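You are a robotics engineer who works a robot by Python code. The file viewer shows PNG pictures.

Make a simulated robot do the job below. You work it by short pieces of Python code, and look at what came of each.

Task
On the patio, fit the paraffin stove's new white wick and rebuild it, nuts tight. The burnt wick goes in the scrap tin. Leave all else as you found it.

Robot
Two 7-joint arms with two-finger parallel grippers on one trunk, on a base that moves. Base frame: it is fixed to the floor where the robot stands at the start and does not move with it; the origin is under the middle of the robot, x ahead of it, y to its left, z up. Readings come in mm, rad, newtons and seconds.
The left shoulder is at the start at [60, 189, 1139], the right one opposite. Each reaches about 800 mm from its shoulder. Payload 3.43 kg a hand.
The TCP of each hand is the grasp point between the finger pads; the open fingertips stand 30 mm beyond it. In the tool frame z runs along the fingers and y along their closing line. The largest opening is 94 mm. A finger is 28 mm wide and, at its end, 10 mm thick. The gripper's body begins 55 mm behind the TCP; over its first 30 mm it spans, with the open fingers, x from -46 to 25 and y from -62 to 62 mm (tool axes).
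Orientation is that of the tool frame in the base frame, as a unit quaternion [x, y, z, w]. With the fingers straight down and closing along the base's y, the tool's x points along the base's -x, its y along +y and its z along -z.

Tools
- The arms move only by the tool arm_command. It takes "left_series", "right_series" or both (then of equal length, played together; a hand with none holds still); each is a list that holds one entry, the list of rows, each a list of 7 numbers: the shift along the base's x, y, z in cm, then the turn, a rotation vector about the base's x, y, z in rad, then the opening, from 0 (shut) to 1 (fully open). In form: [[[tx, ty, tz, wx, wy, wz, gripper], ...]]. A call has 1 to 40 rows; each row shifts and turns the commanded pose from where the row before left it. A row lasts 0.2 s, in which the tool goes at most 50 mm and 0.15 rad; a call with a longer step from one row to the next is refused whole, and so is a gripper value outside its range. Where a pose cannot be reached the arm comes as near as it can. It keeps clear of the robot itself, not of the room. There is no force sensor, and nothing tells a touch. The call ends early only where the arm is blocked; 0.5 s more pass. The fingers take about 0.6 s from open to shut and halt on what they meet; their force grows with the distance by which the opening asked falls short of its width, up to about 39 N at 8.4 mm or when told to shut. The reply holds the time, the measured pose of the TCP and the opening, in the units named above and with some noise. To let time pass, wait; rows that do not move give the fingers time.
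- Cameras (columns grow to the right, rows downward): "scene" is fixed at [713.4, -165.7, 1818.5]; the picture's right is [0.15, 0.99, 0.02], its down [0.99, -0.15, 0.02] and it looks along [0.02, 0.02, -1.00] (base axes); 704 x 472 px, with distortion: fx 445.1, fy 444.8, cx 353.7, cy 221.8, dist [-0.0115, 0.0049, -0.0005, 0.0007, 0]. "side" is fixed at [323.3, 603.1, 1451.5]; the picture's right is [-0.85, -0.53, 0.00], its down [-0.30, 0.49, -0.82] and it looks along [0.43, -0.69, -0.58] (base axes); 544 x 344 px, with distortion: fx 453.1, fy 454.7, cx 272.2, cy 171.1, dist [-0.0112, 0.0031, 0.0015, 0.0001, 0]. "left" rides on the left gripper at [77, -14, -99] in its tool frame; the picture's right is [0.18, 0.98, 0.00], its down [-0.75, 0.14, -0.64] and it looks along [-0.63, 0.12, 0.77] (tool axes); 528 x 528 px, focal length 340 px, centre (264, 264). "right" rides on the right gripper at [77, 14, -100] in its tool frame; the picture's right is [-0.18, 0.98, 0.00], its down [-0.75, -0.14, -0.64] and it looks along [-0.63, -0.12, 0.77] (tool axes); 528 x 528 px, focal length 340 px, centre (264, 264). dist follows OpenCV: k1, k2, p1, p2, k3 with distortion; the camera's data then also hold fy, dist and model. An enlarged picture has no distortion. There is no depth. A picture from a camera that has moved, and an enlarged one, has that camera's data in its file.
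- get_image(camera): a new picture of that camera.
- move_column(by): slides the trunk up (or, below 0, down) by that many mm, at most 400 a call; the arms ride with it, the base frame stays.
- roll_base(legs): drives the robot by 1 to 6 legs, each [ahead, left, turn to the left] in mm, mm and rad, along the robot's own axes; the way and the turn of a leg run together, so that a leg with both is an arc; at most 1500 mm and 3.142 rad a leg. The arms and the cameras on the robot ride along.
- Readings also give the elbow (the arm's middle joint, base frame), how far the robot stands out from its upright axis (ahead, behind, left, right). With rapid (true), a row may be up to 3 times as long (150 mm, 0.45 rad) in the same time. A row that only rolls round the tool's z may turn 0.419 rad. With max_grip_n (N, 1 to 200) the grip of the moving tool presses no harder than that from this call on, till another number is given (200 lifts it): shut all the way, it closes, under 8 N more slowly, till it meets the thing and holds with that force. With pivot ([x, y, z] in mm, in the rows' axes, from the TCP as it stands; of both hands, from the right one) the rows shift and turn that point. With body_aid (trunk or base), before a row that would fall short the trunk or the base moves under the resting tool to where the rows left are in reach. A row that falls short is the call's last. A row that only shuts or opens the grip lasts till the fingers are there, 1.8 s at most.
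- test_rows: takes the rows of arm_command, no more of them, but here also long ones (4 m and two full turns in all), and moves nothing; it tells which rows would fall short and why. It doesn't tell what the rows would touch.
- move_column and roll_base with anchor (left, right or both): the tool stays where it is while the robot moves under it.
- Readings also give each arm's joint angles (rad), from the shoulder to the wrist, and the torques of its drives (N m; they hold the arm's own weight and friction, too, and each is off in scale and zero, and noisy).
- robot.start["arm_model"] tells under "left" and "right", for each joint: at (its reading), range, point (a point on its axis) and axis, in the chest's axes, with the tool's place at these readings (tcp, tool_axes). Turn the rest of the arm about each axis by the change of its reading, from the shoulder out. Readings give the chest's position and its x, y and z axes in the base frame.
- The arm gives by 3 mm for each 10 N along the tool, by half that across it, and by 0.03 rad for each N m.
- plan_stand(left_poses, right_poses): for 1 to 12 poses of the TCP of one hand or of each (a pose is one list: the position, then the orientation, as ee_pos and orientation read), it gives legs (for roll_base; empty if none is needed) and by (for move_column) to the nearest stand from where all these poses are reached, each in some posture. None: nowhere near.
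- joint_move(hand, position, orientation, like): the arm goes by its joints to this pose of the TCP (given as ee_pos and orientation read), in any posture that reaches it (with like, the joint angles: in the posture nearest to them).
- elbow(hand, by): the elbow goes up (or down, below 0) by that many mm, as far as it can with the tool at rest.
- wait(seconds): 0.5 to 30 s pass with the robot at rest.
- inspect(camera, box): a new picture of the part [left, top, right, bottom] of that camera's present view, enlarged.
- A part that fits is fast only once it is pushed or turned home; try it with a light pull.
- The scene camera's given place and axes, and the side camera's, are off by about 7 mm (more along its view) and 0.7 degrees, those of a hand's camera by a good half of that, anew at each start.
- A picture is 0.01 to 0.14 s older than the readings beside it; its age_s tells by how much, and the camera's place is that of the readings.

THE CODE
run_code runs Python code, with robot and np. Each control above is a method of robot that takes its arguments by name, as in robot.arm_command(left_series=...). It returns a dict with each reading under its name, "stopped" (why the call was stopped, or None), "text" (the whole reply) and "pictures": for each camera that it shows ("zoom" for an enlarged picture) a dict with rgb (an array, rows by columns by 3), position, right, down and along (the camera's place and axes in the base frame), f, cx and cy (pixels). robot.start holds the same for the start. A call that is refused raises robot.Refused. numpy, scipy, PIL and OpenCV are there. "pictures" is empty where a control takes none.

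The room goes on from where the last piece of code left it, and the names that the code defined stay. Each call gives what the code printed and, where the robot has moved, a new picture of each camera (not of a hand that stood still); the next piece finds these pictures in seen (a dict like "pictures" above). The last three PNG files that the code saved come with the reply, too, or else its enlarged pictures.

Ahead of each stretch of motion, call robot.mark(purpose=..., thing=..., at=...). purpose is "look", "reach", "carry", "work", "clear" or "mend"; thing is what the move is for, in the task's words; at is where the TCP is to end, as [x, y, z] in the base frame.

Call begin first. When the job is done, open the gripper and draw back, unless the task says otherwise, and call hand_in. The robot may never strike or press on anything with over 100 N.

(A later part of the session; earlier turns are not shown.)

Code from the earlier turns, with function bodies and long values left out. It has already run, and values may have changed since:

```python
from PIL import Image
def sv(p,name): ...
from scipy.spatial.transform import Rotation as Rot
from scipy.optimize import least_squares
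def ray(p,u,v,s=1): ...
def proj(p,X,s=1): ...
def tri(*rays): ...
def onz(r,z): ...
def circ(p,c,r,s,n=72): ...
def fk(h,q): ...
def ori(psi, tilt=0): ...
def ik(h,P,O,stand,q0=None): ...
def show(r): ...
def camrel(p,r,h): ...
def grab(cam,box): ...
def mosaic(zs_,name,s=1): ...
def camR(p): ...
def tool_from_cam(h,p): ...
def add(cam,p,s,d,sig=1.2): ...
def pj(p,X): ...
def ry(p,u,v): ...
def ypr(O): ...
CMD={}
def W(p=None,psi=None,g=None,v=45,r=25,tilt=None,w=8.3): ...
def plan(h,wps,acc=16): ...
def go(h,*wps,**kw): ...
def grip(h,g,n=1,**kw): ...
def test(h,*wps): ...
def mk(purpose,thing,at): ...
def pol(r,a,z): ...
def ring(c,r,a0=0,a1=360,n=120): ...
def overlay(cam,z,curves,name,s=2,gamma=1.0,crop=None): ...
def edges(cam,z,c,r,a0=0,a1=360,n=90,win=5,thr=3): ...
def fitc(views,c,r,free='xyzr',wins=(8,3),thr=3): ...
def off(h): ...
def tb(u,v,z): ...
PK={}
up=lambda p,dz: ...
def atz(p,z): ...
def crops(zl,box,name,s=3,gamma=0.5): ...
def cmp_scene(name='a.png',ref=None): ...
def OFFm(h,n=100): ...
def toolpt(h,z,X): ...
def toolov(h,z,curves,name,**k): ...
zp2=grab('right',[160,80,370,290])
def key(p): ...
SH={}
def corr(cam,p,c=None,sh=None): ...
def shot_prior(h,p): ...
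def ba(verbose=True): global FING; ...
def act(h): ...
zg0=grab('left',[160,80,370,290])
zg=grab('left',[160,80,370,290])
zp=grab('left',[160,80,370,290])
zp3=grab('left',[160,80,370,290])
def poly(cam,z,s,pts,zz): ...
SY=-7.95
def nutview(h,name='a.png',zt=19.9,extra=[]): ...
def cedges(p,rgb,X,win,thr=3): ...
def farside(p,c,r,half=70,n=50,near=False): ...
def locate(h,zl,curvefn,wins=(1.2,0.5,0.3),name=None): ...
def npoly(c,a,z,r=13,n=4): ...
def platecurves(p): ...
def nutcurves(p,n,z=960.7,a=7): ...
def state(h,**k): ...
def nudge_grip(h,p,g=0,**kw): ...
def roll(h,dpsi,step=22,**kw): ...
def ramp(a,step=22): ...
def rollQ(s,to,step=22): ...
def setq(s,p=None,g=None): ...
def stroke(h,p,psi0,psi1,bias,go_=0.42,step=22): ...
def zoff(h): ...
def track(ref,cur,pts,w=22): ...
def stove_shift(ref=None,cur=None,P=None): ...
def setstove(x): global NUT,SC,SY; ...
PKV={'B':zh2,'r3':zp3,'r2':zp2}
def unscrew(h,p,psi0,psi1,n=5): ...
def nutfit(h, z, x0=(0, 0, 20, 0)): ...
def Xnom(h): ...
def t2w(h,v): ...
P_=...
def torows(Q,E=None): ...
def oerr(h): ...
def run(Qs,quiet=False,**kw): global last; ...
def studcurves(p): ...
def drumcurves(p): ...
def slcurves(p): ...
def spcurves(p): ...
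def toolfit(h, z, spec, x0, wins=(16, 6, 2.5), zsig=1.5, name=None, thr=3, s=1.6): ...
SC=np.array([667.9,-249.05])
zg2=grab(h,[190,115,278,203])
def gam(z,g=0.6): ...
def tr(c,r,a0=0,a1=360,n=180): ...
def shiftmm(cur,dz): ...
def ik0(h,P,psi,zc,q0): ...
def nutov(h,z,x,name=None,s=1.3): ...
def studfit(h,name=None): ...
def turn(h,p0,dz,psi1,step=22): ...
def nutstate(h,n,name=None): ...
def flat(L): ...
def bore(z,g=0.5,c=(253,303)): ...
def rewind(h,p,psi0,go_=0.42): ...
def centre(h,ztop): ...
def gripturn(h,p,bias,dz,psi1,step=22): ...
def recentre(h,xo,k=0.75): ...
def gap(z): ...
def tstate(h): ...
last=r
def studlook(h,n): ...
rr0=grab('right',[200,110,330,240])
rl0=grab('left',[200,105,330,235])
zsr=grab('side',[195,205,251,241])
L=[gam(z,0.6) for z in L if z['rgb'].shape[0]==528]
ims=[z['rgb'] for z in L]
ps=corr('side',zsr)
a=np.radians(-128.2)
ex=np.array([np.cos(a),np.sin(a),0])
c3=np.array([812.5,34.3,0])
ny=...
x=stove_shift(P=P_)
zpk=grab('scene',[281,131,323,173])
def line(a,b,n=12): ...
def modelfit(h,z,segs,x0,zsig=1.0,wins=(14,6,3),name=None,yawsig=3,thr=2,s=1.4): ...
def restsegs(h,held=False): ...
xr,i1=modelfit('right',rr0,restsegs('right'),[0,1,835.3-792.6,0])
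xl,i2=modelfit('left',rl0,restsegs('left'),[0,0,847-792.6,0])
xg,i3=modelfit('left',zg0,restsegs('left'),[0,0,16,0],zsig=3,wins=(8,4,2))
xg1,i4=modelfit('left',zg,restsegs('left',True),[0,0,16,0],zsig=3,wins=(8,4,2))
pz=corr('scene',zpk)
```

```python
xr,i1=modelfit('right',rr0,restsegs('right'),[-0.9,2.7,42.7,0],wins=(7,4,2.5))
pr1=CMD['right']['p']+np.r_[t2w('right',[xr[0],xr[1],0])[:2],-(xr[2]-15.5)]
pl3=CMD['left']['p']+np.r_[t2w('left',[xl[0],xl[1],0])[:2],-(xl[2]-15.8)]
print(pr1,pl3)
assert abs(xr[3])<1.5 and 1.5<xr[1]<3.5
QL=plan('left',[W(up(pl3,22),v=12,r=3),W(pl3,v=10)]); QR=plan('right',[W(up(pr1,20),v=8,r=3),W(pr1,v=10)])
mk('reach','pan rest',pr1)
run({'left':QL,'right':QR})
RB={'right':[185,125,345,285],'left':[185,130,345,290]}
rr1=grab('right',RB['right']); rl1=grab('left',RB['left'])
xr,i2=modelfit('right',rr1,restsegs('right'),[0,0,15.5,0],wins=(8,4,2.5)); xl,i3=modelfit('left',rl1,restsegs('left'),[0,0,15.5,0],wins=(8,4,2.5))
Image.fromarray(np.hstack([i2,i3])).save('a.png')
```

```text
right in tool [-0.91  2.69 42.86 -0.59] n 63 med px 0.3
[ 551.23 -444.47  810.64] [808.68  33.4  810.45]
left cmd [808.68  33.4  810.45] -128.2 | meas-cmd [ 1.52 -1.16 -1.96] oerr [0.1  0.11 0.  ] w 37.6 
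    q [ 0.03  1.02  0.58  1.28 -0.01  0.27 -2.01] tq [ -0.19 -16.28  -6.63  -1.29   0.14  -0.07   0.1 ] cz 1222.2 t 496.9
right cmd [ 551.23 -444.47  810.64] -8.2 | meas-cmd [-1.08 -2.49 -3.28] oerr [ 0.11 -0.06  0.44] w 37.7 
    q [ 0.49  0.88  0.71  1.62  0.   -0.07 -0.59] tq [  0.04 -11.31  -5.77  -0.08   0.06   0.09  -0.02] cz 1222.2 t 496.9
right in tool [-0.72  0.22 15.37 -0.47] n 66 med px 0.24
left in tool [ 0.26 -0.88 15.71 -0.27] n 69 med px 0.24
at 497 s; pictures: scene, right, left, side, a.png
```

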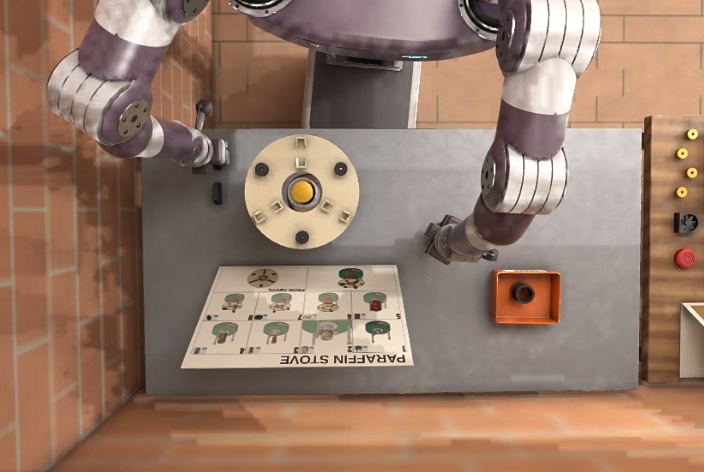

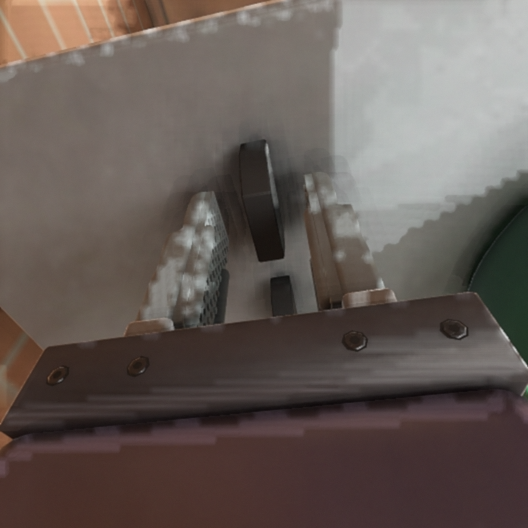

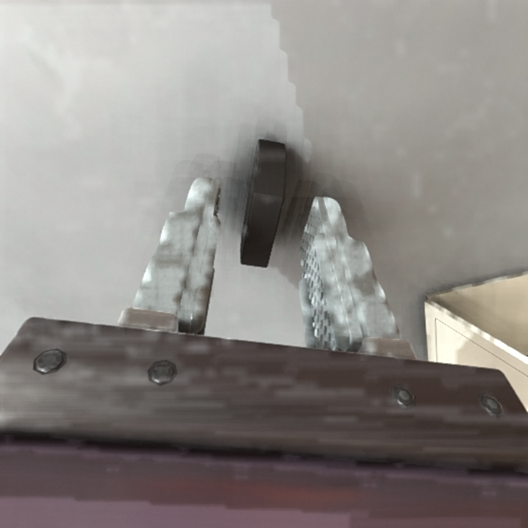

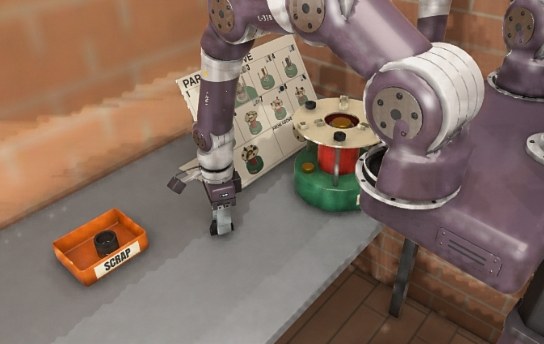

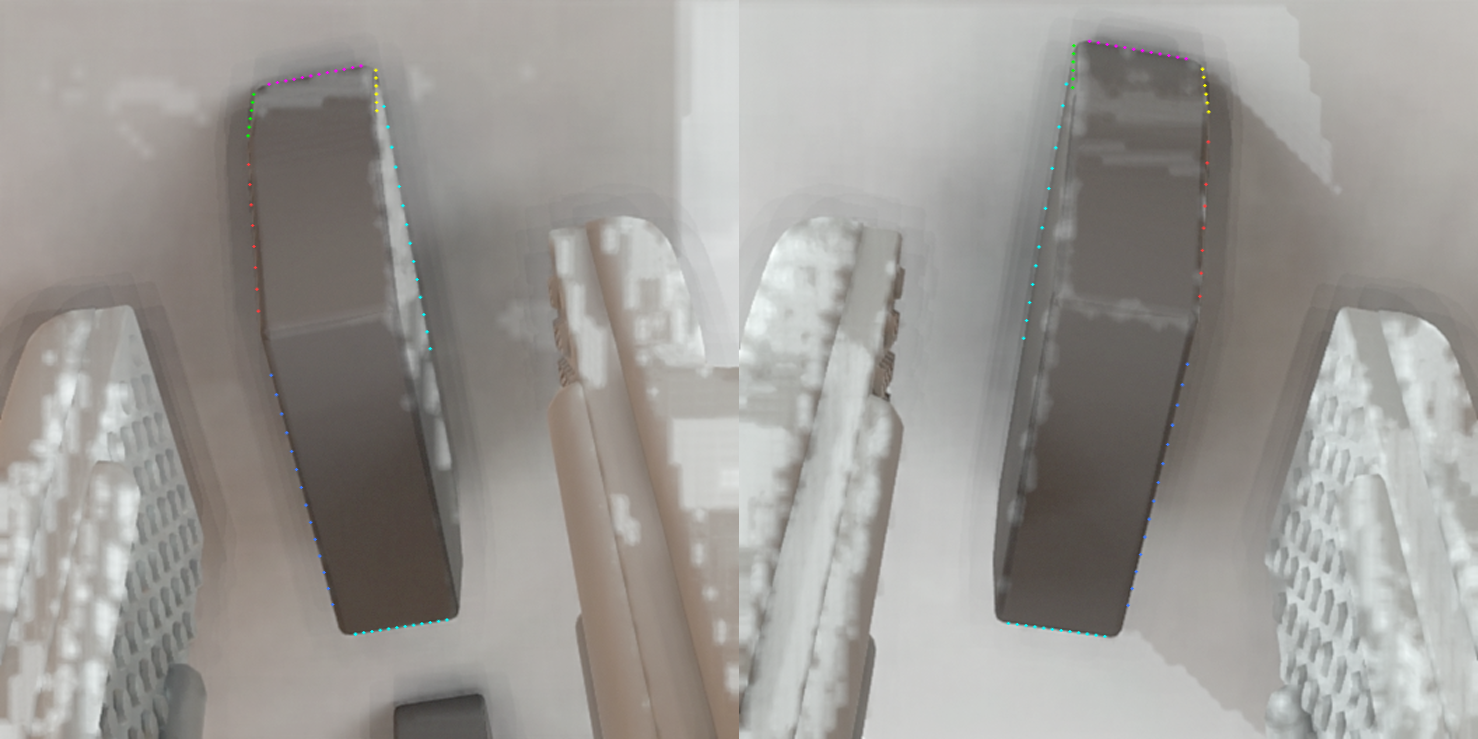

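```python
h='right'
grip(h,0)
rr2=grab(h,RB[h]); xr,i2=modelfit(h,rr2,restsegs(h,True),[-0.7,0,15.4,0],wins=(6,3,2))
t1=pol(76.3,SY+180,0)-[-0.3,-2.3,0]-t2w(h,[xr[0],0,0]); t1[2]=0
wp=[W(atz(pr1,900),v=30,r=30),W(atz(pr1*0.85+t1*0.15,1045),r=40),W(atz(t1,1045),psi=SY+0.3,r=15),W(atz(t1,1014),v=12)]
t=test(h,*wp); print(t); assert 'every row' in t and last['right_gripper_width']>10
mk('carry','pan rest',atz(t1,998))
go(h,*wp)
PBX={'right':[185,95,345,255],'left':[185,95,345,255]}
def pocketsegs():
    return [line([29.75,-9.7,8],[29.75,9.7,8]),line([26.75,-6,0],[26.75,6,0],8),line([29,-9.7,0],[12,-9.7,0]),line([29,9.7,0],[12,9.7,0]),line([29.75,-9.7,0],[29.75,9.7,0])]
rr3=grab(h,RB[h]); xr,i2=modelfit(h,rr3,restsegs(h,True),[xr[0],0,xr[2],0],wins=(6,3,2))
rp=grab(h,PBX[h]); zt=CMD[h]['p'][2]+zoff(h)
xp,i3=modelfit(h,rp,pocketsegs(),[xr[0],0,zt-955.2,0],zsig=0.3,wins=(12,6,3))
Image.fromarray(np.hstack([i2,i3])).save('a.png')
```

```text
right cmd [ 551.23 -444.47  810.64] -8.2 | meas-cmd [-0.66 -2.04 -3.42] oerr [ 0.03 -0.03  0.43] w 11.3 
    q [ 0.49  0.88  0.71  1.62  0.   -0.07 -0.59] tq [ -0.21 -11.46  -6.35  -0.43   0.04   0.05  -0.05] cz 1222.2 t 497.5
right in tool [-1.02  0.18 15.57 -0.62] n 28 med px 0.37
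every row is in reach
right cmd [ 590.94 -235.19 1014.  ] -8.0 | meas-cmd [-0.62 -2.78 -3.61] oerr [ 0.04 -0.04  0.6 ] w 11.3 
    q [-0.28  0.17  0.58  2.14 -0.    0.24  0.19] tq [ 0.01 -8.21 -7.03 -1.96 -0.08  0.13  0.04] cz 1222.2 t 501.0
right in tool [-1.12  0.   15.52  0.08] n 33 med px 0.19
right in tool [-1.29  0.17 55.16 -0.63] n 48 med px 0.55
at 501 s; pictures: scene, right, side, a.png
```

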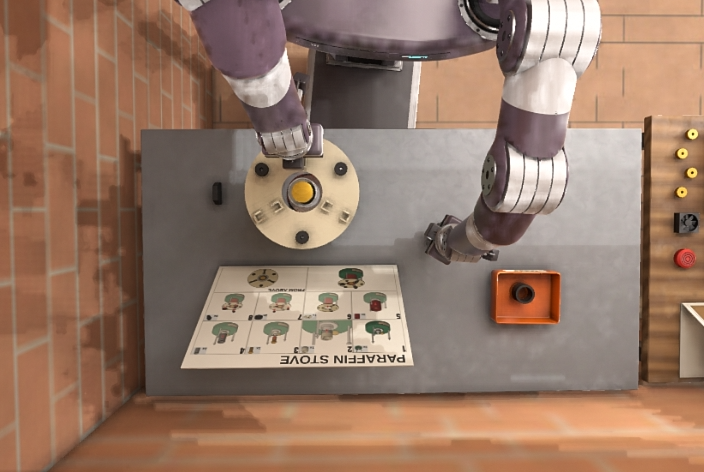

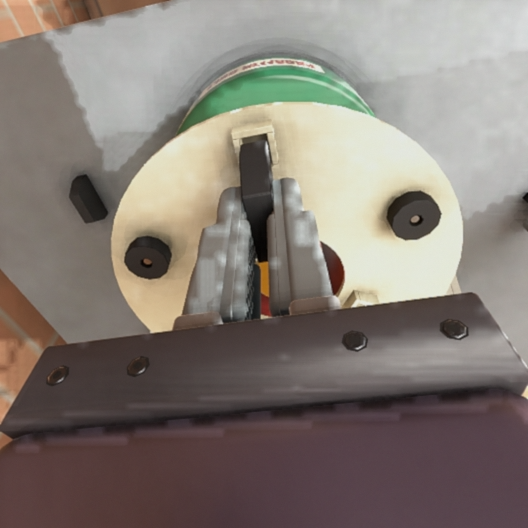

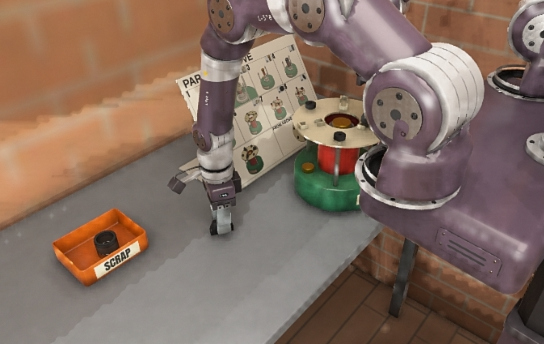

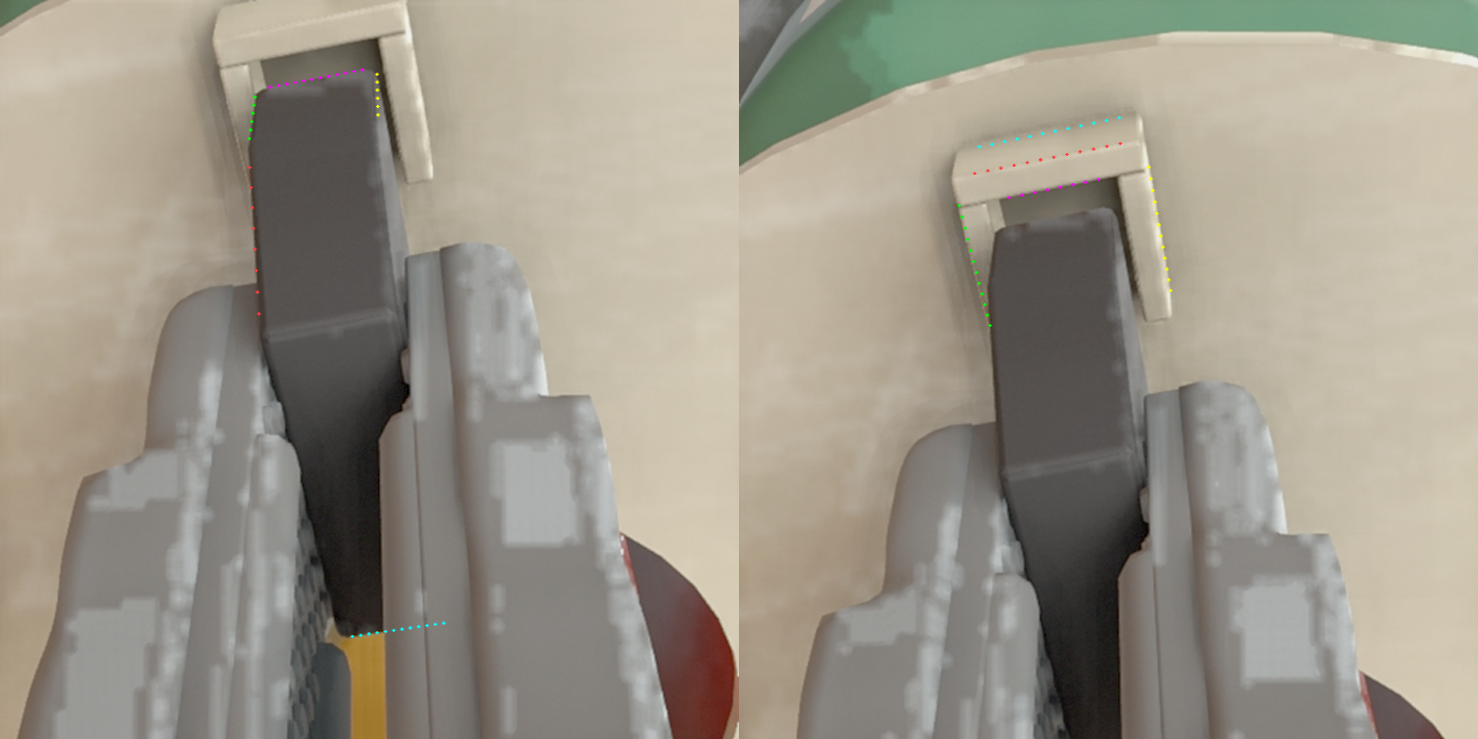

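```python
t1b=t1+np.r_[t2w(h,[-0.2,0.05,0])[:2],0]
go(h,W(atz(t1b,999),psi=SY+0.6,v=2.5))
def seatcheck(h,x0,name='a.png'):
    z=grab(h,RB[h]); xr,i2=modelfit(h,z,restsegs(h,True)[:1]+restsegs(h,True)[2:],[x0[0],0,x0[2],0],wins=(6,3,2))
    zp_=grab(h,PBX[h]); zt=CMD[h]['p'][2]+zoff(h)
    xp,i3=modelfit(h,zp_,pocketsegs(),[x0[0],0,zt-955.2,0],zsig=0.3,wins=(10,5,3))
    print('rest top z',round(zt-xr[2],1))
    Image.fromarray(np.hstack([i2,i3])).save(name); return xr,xp
seatcheck(h,xr)
zsd=grab('side',[330,100,390,150]); mosaic([zsd],'b.png',s=1.5)
```

```text
right cmd [ 591.14 -235.17  999.  ] -7.7 | meas-cmd [ 0.24 -1.81 -2.41] oerr [0.08 0.12 0.46] w 11.3 
    q [-0.28  0.21  0.61  2.12 -0.01  0.2   0.18] tq [ 0.09 -8.34 -6.59 -1.69  0.04  0.    0.01] cz 1222.2 t 502.6
right in tool [-1.15 -0.07 15.54  0.22] n 18 med px 0.16
right in tool [-1.52  0.19 41.35  0.08] n 47 med px 0.43
rest top z 981.0
at 503 s; pictures: scene, right, side, a.png, b.png
```

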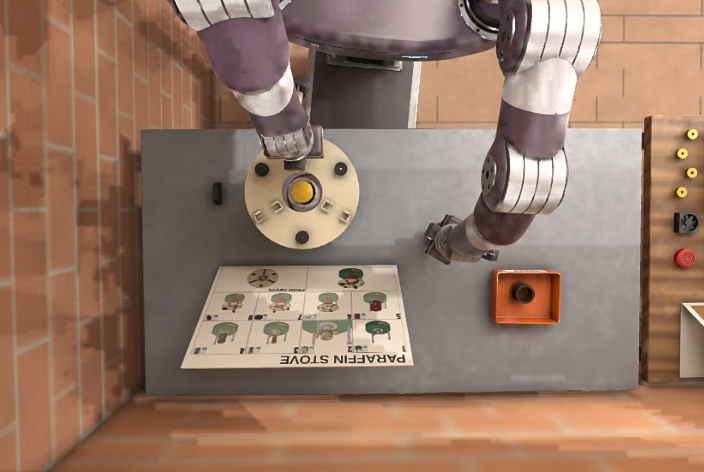

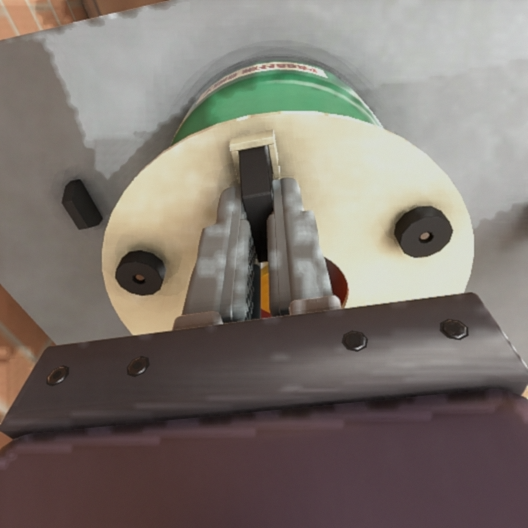

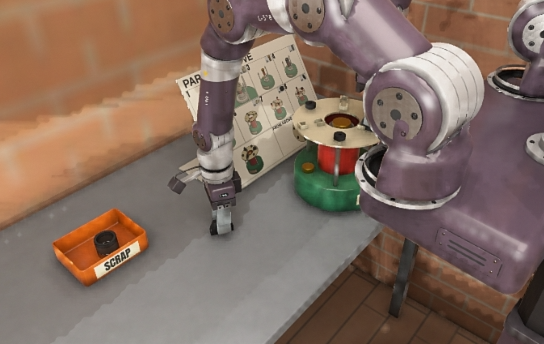

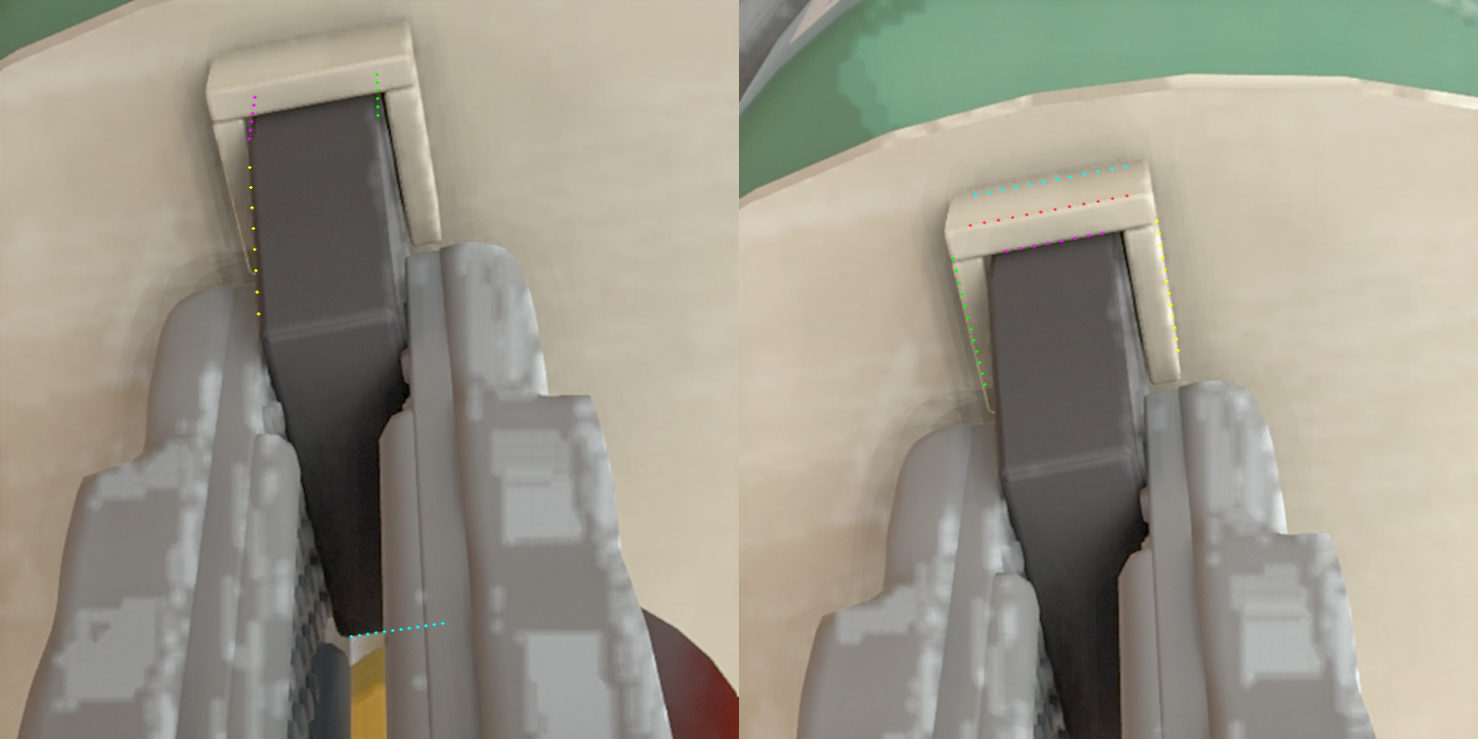

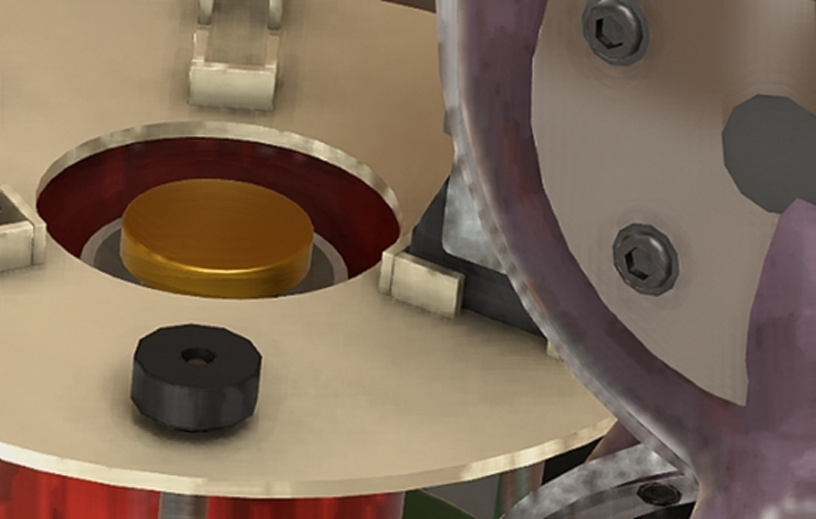

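```python
def presshome(h,zp,zr):
    p=CMD[h]['p'].copy()
    mk('work','pan rest',atz(p,zp))
    go(h,W(atz(p,zp),v=2.5)); print('press zoff',zoff(h))
    mk('clear','pan rest',atz(p,1040))
    p0=atz(p,zr); run({h:np.array([state(h),state(h,p=p0),state(h,p=p0,g=0.4)])},quiet=True)
presshome('right',995.3,999.0)
z=grab('right',RB['right']); xs,i1=modelfit('right',z,restsegs('right')[:1]+restsegs('right')[2:6],[-1.1,0,15.5,0],wins=(6,3,2)); print('top z',CMD['right']['p'][2]+zoff('right')-xs[2])
grip('left',0)
h='left'
rl2=grab(h,RB[h]); xl,i2=modelfit(h,rl2,restsegs(h,True),[0.2,0,15.7,0],wins=(6,3,2))
Image.fromarray(np.hstack([i1,i2])).save('a.png')
p2=PK['r2'].copy(); pr_=CMD['right']['p'].copy()
wpR=[W(atz(pr_,1012),v=10,r=0),W(atz(pr_,1040),v=30,r=15),W(atz(p2,1030),psi=-8.2,r=45),W(atz(p2,838),v=35)]
t3=pol(76.3,SY+60,0)-[1.5,-0.3,0]-t2w(h,[xl[0],0,0]); t3[2]=0
wpL=[W(atz(pl3,900),v=30,r=30),W(atz(pl3*0.85+t3*0.15,1045),r=40),W(atz(t3,1045),psi=SY-120,r=15),W(atz(t3,1013),v=12)]
QR=plan('right',wpR); QL=plan('left',wpL); print(len(QR),len(QL))
n=max(len(QR),len(QL)); QR_=np.vstack([QR]+[QR[-1:]]*(n-len(QR))); QL_=np.vstack([QL]+[QL[-1:]]*(n-len(QL)))
print('gap between hands',np.linalg.norm(QR_[:,:3]-QL_[:,:3],axis=1).round(0))
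print(robot.test_rows(left_series=[torows(QL_)],right_series=[torows(QR_)])['text'])
```

```text
right cmd [ 591.14 -235.17  995.3 ] -7.7 | meas-cmd [-0.16 -2.75 -0.58] oerr [0.12 0.01 0.42] w 11.3 
    q [-0.28  0.22  0.61  2.12 -0.01  0.2   0.19] tq [-0.04 -5.67 -5.4  -1.64  0.16  0.18 -0.02] cz 1222.0 t 503.2
press zoff -0.5781895782847641
right in tool [-0.61  0.12 15.66  0.1 ] n 41 med px 0.22
top z 981.0239402968067
left cmd [808.68  33.4  810.45] -128.2 | meas-cmd [ 1.   -0.74 -2.03] oerr [0.06 0.01 0.09] w 11.1 
    q [ 0.03  1.02  0.58  1.28 -0.    0.26 -2.01] tq [ -0.11 -16.    -7.3   -1.35   0.06   0.14   0.09] cz 1221.9 t 504.5
left in tool [ 0.2  -0.02 16.04  0.01] n 33 med px 0.25
15 16
gap between hands [394. 393. 386. 389. 402. 414. 432. 450. 437. 402. 366. 341. 336. 339. 338. 333.]
every row is in reach
at 505 s; pictures: scene, right, left, side, a.png
```

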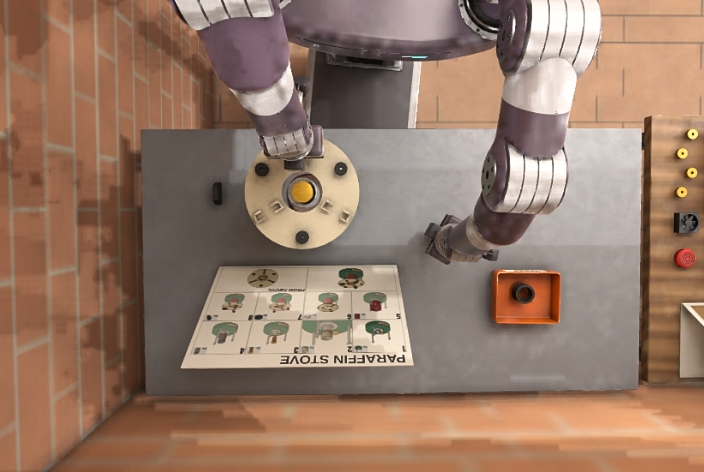

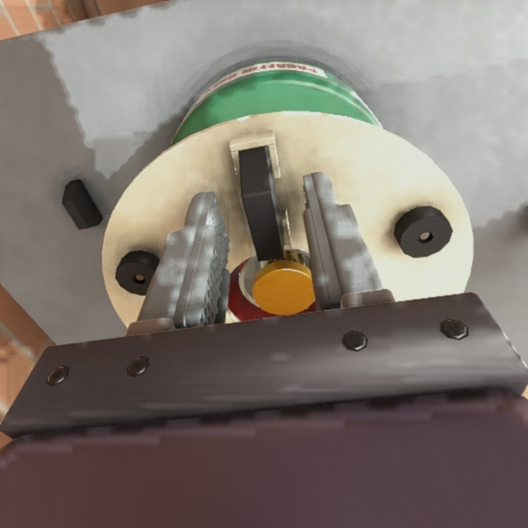

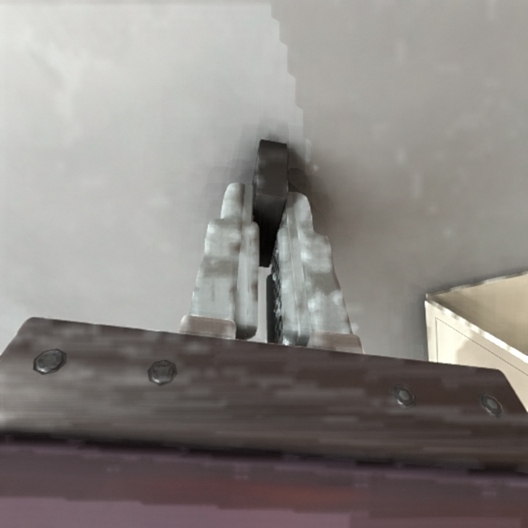

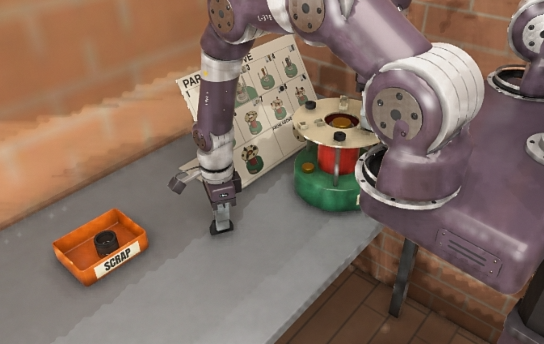

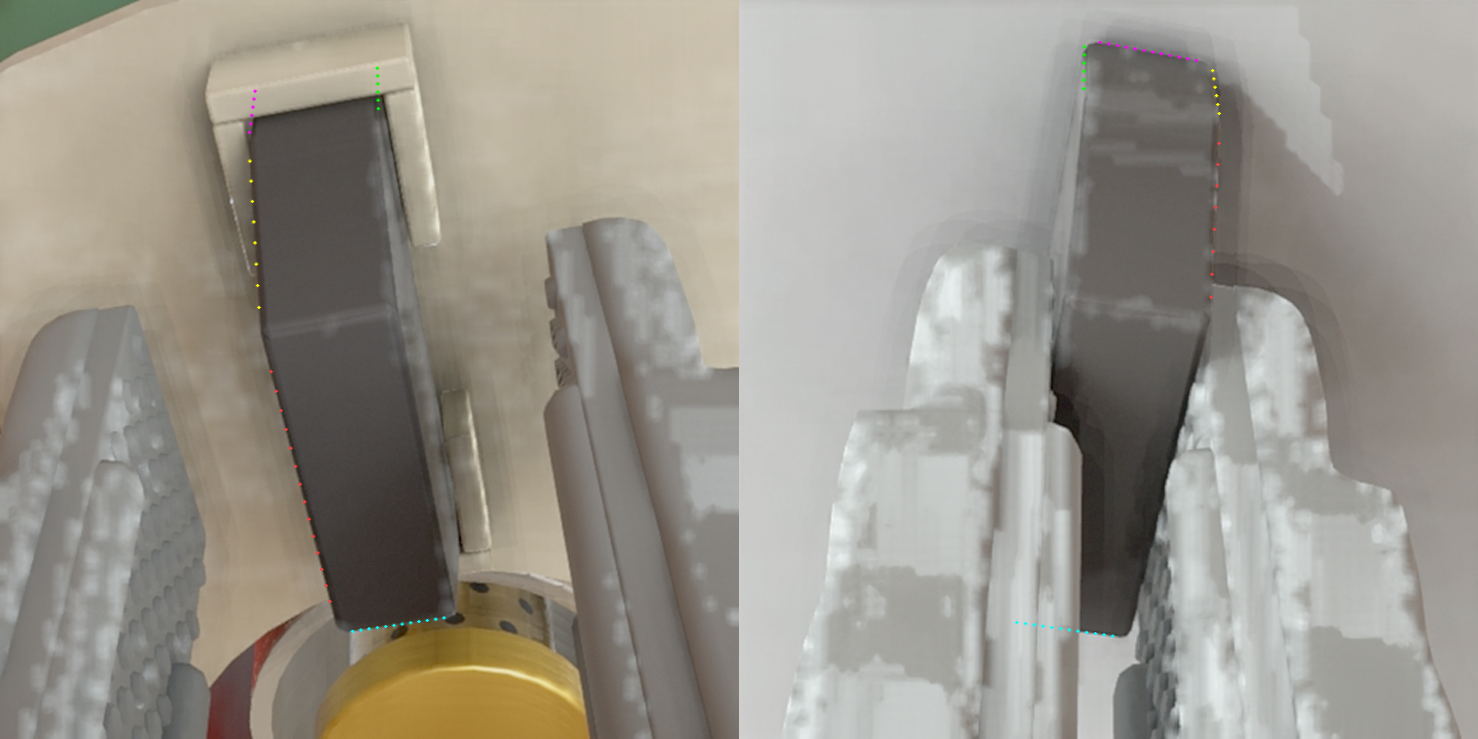

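```python
mk('carry','pan rest',atz(t3,998))
run({'left':QL,'right':QR})
h='left'
rl3=grab(h,RB[h]); xl,i2=modelfit(h,rl3,restsegs(h,True),[xl[0],0,xl[2],0],wins=(6,3,2))
lp=grab(h,PBX[h]); zt=CMD[h]['p'][2]+zoff(h)
xp,i3=modelfit(h,lp,pocketsegs(),[xl[0],0,zt-955.2,0],zsig=0.3,wins=(12,6,3))
Image.fromarray(np.hstack([i2,i3])).save('a.png')
rr0=grab('right',[200,110,330,240]); xr,i1=modelfit('right',rr0,restsegs('right'),[0,1.5,838+zoff('right')-792.4,0],wins=(14,6,3),name='b.png')
```

```text
left cmd [ 712.77 -188.52 1013.  ] -128.3 | meas-cmd [ 2.25 -0.99 -1.9 ] oerr [ 0.09  0.06 -0.07] w 11.1 
    q [-0.56  0.55  0.45  1.5  -0.    0.64 -1.43] tq [ -0.62 -15.29  -8.49  -3.44   0.08  -0.05   0.14] cz 1222.0 t 508.0
right cmd [ 629.03 -459.09  838.  ] -8.2 | meas-cmd [-0.92 -4.25 -2.8 ] oerr [-0.01 -0.12  0.29] w 37.5 
    q [ 0.38  0.9   0.58  1.49  0.    0.17 -0.48] tq [  0.22 -12.83  -6.88  -1.62  -0.01   0.     0.06] cz 1222.0 t 508.0
left in tool [ 0.19  0.09 15.94 -0.47] n 32 med px 0.19
left in tool [ 0.01 -0.37 53.15 -0.05] n 50 med px 0.58
right in tool [ 0.43  2.1  41.   -0.23] n 51 med px 0.3
at 508 s; pictures: scene, right, left, side, a.png, b.png
```

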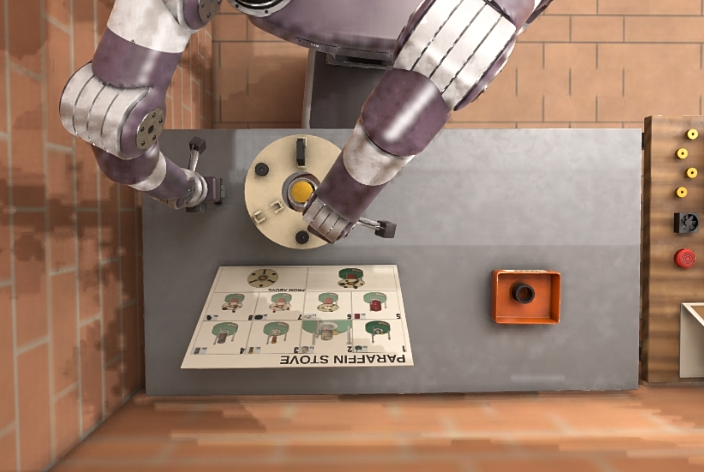

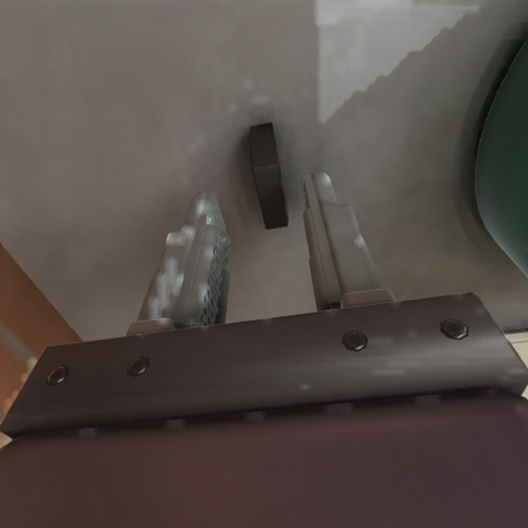

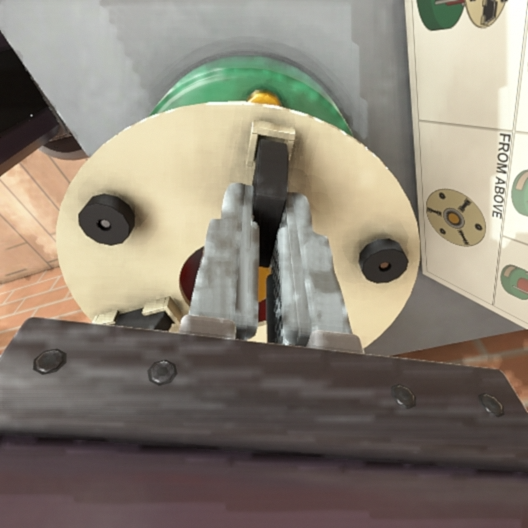

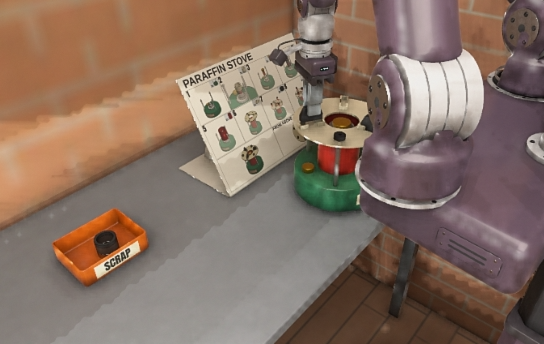

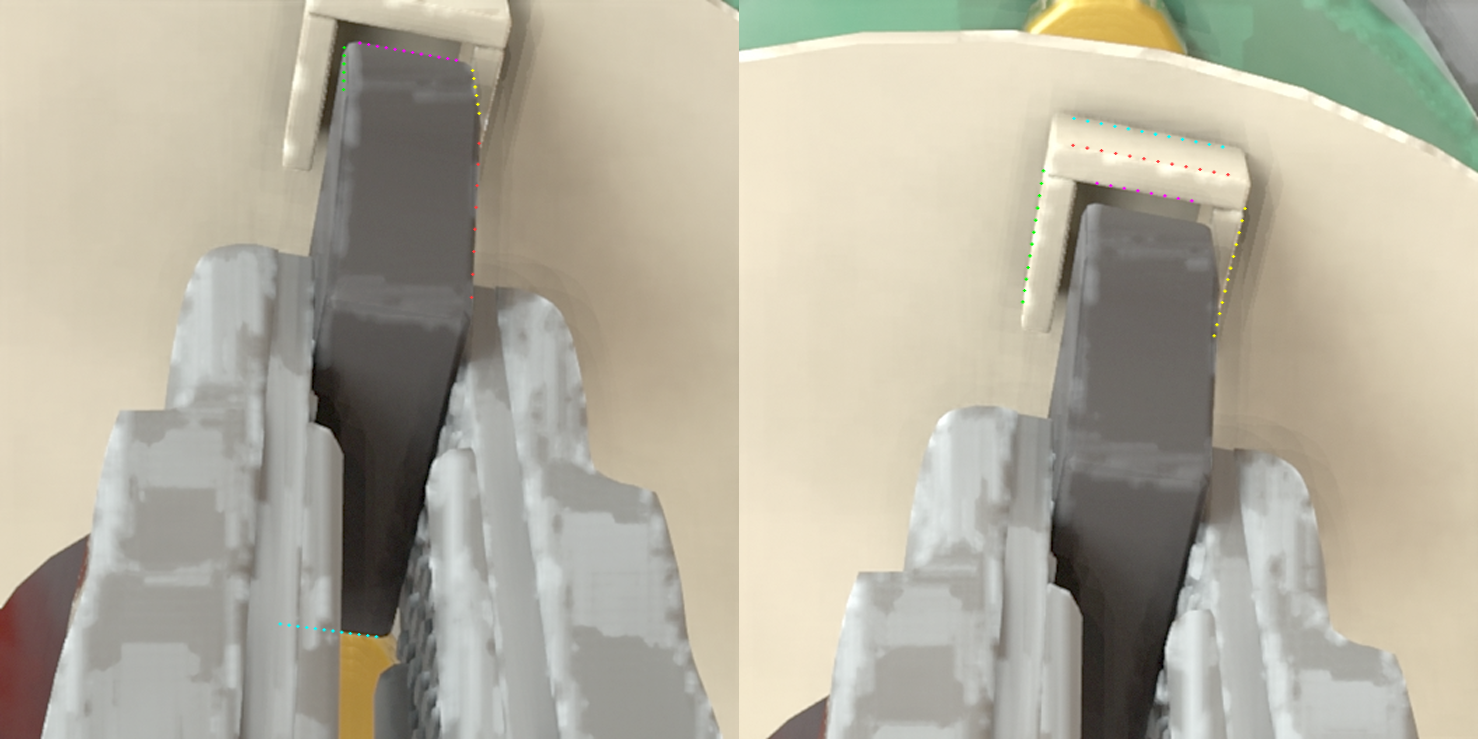

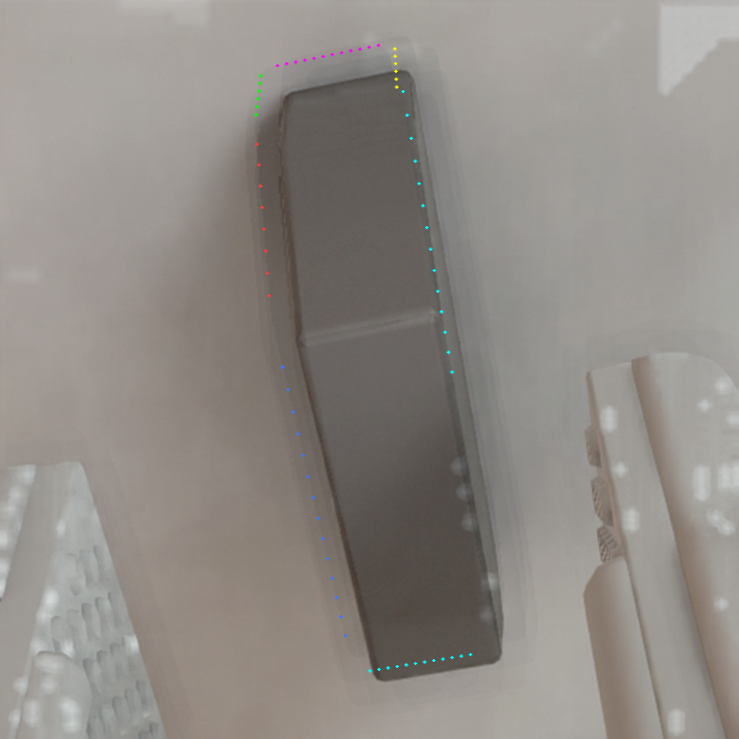

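```python
xp,i3=modelfit('left',lp,pocketsegs(),[-0.7,-0.3,zt-955.2,0],zsig=0.003,wins=(6,4,3))
tt=studfit('left'); print(tt(pol(76.3,SY+60,955.2)))
xr,i1=modelfit('right',rr0,restsegs('right'),[-1.3,3.7,838+zoff('right')-792.4,0],wins=(6,4,2.5))
Image.fromarray(np.hstack([i3,i1])).save('a.png')
```

```text
left in tool [-0.92 -0.39 55.9   0.36] n 47 med px 0.72
shot [ 0.13  0.24  0.55 -0.26  0.69  2.54] n 70 med mm 0.09 tcp [ 714.48 -189.13 1013.24]
[ 0.25 -0.26 58.04]
right in tool [-1.84  3.18 45.81 -0.  ] n 52 med px 0.48
at 508 s; pictures: a.png
```

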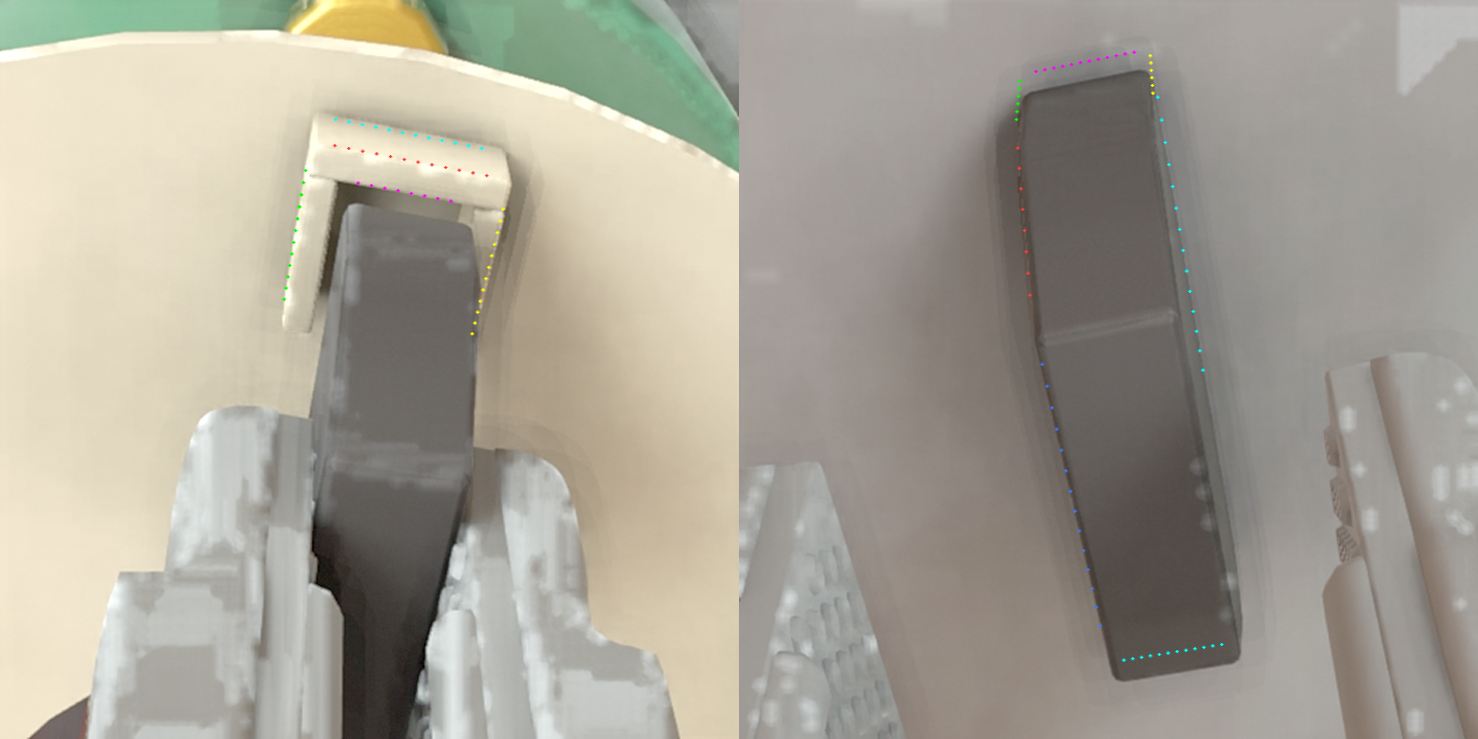

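```python
xr,i1=modelfit('right',rr0,restsegs('right'),[-3.0,3.6,838+zoff('right')-792.4,0],wins=(5,3,2.5),zsig=0.2)
assert -4.5<xr[0]<-1.5 and 2.5<xr[1]<4.5
pr2=CMD['right']['p']+np.r_[t2w('right',[xr[0],xr[1],0])[:2],-(xr[2]-15.5)]
t3b=t3+np.r_[t2w('left',[-1.0,-0.3,0])[:2],0]
QL=plan('left',[W(atz(t3b,1010),v=2,r=0.5),W(atz(t3b,998.0),v=2.5)]); QR=plan('right',[W(up(pr2,20),v=8,r=3),W(pr2,v=10)])
mk('carry','pan rest',atz(t3b,998))
run({'left':QL,'right':QR})
seatcheck('left',xl)
rr1=grab('right',RB['right']); xr,i2=modelfit('right',rr1,restsegs('right'),[0,0,15.5,0],wins=(7,4,2.5),name='c.png')
zsd=grab('side',[285,95,345,145]); mosaic([zsd],'b.png',s=1.5)
```

```text
right in tool [-2.88  3.35 43.88 -0.51] n 67 med px 0.21
left cmd [ 711.91 -189.12  998.  ] -128.3 | meas-cmd [ 1.69 -1.12 -2.37] oerr [ 0.11  0.07 -0.02] w 11.1 
    q [-0.57  0.58  0.47  1.49 -0.    0.61 -1.42] tq [ -0.08 -15.36  -8.2   -3.25   0.01  -0.02   0.09] cz 1222.0 t 509.7
right cmd [ 632.36 -456.18  809.62] -8.2 | meas-cmd [-0.64 -3.34 -2.79] oerr [-0.02 -0.06  0.31] w 37.5 
    q [ 0.36  0.99  0.58  1.42  0.    0.15 -0.46] tq [  0.29 -12.52  -6.99  -1.71   0.     0.07   0.01] cz 1222.0 t 509.7
left in tool [ 0.21  0.33 15.89 -0.79] n 20 med px 0.26
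left in tool [ 1.55  0.15 37.82 -0.15] n 55 med px 0.25
rest top z 979.7
right in tool [-0.01 -0.81 14.73  0.6 ] n 55 med px 0.52
at 510 s; pictures: scene, right, left, side, a.png, c.png, b.png
```

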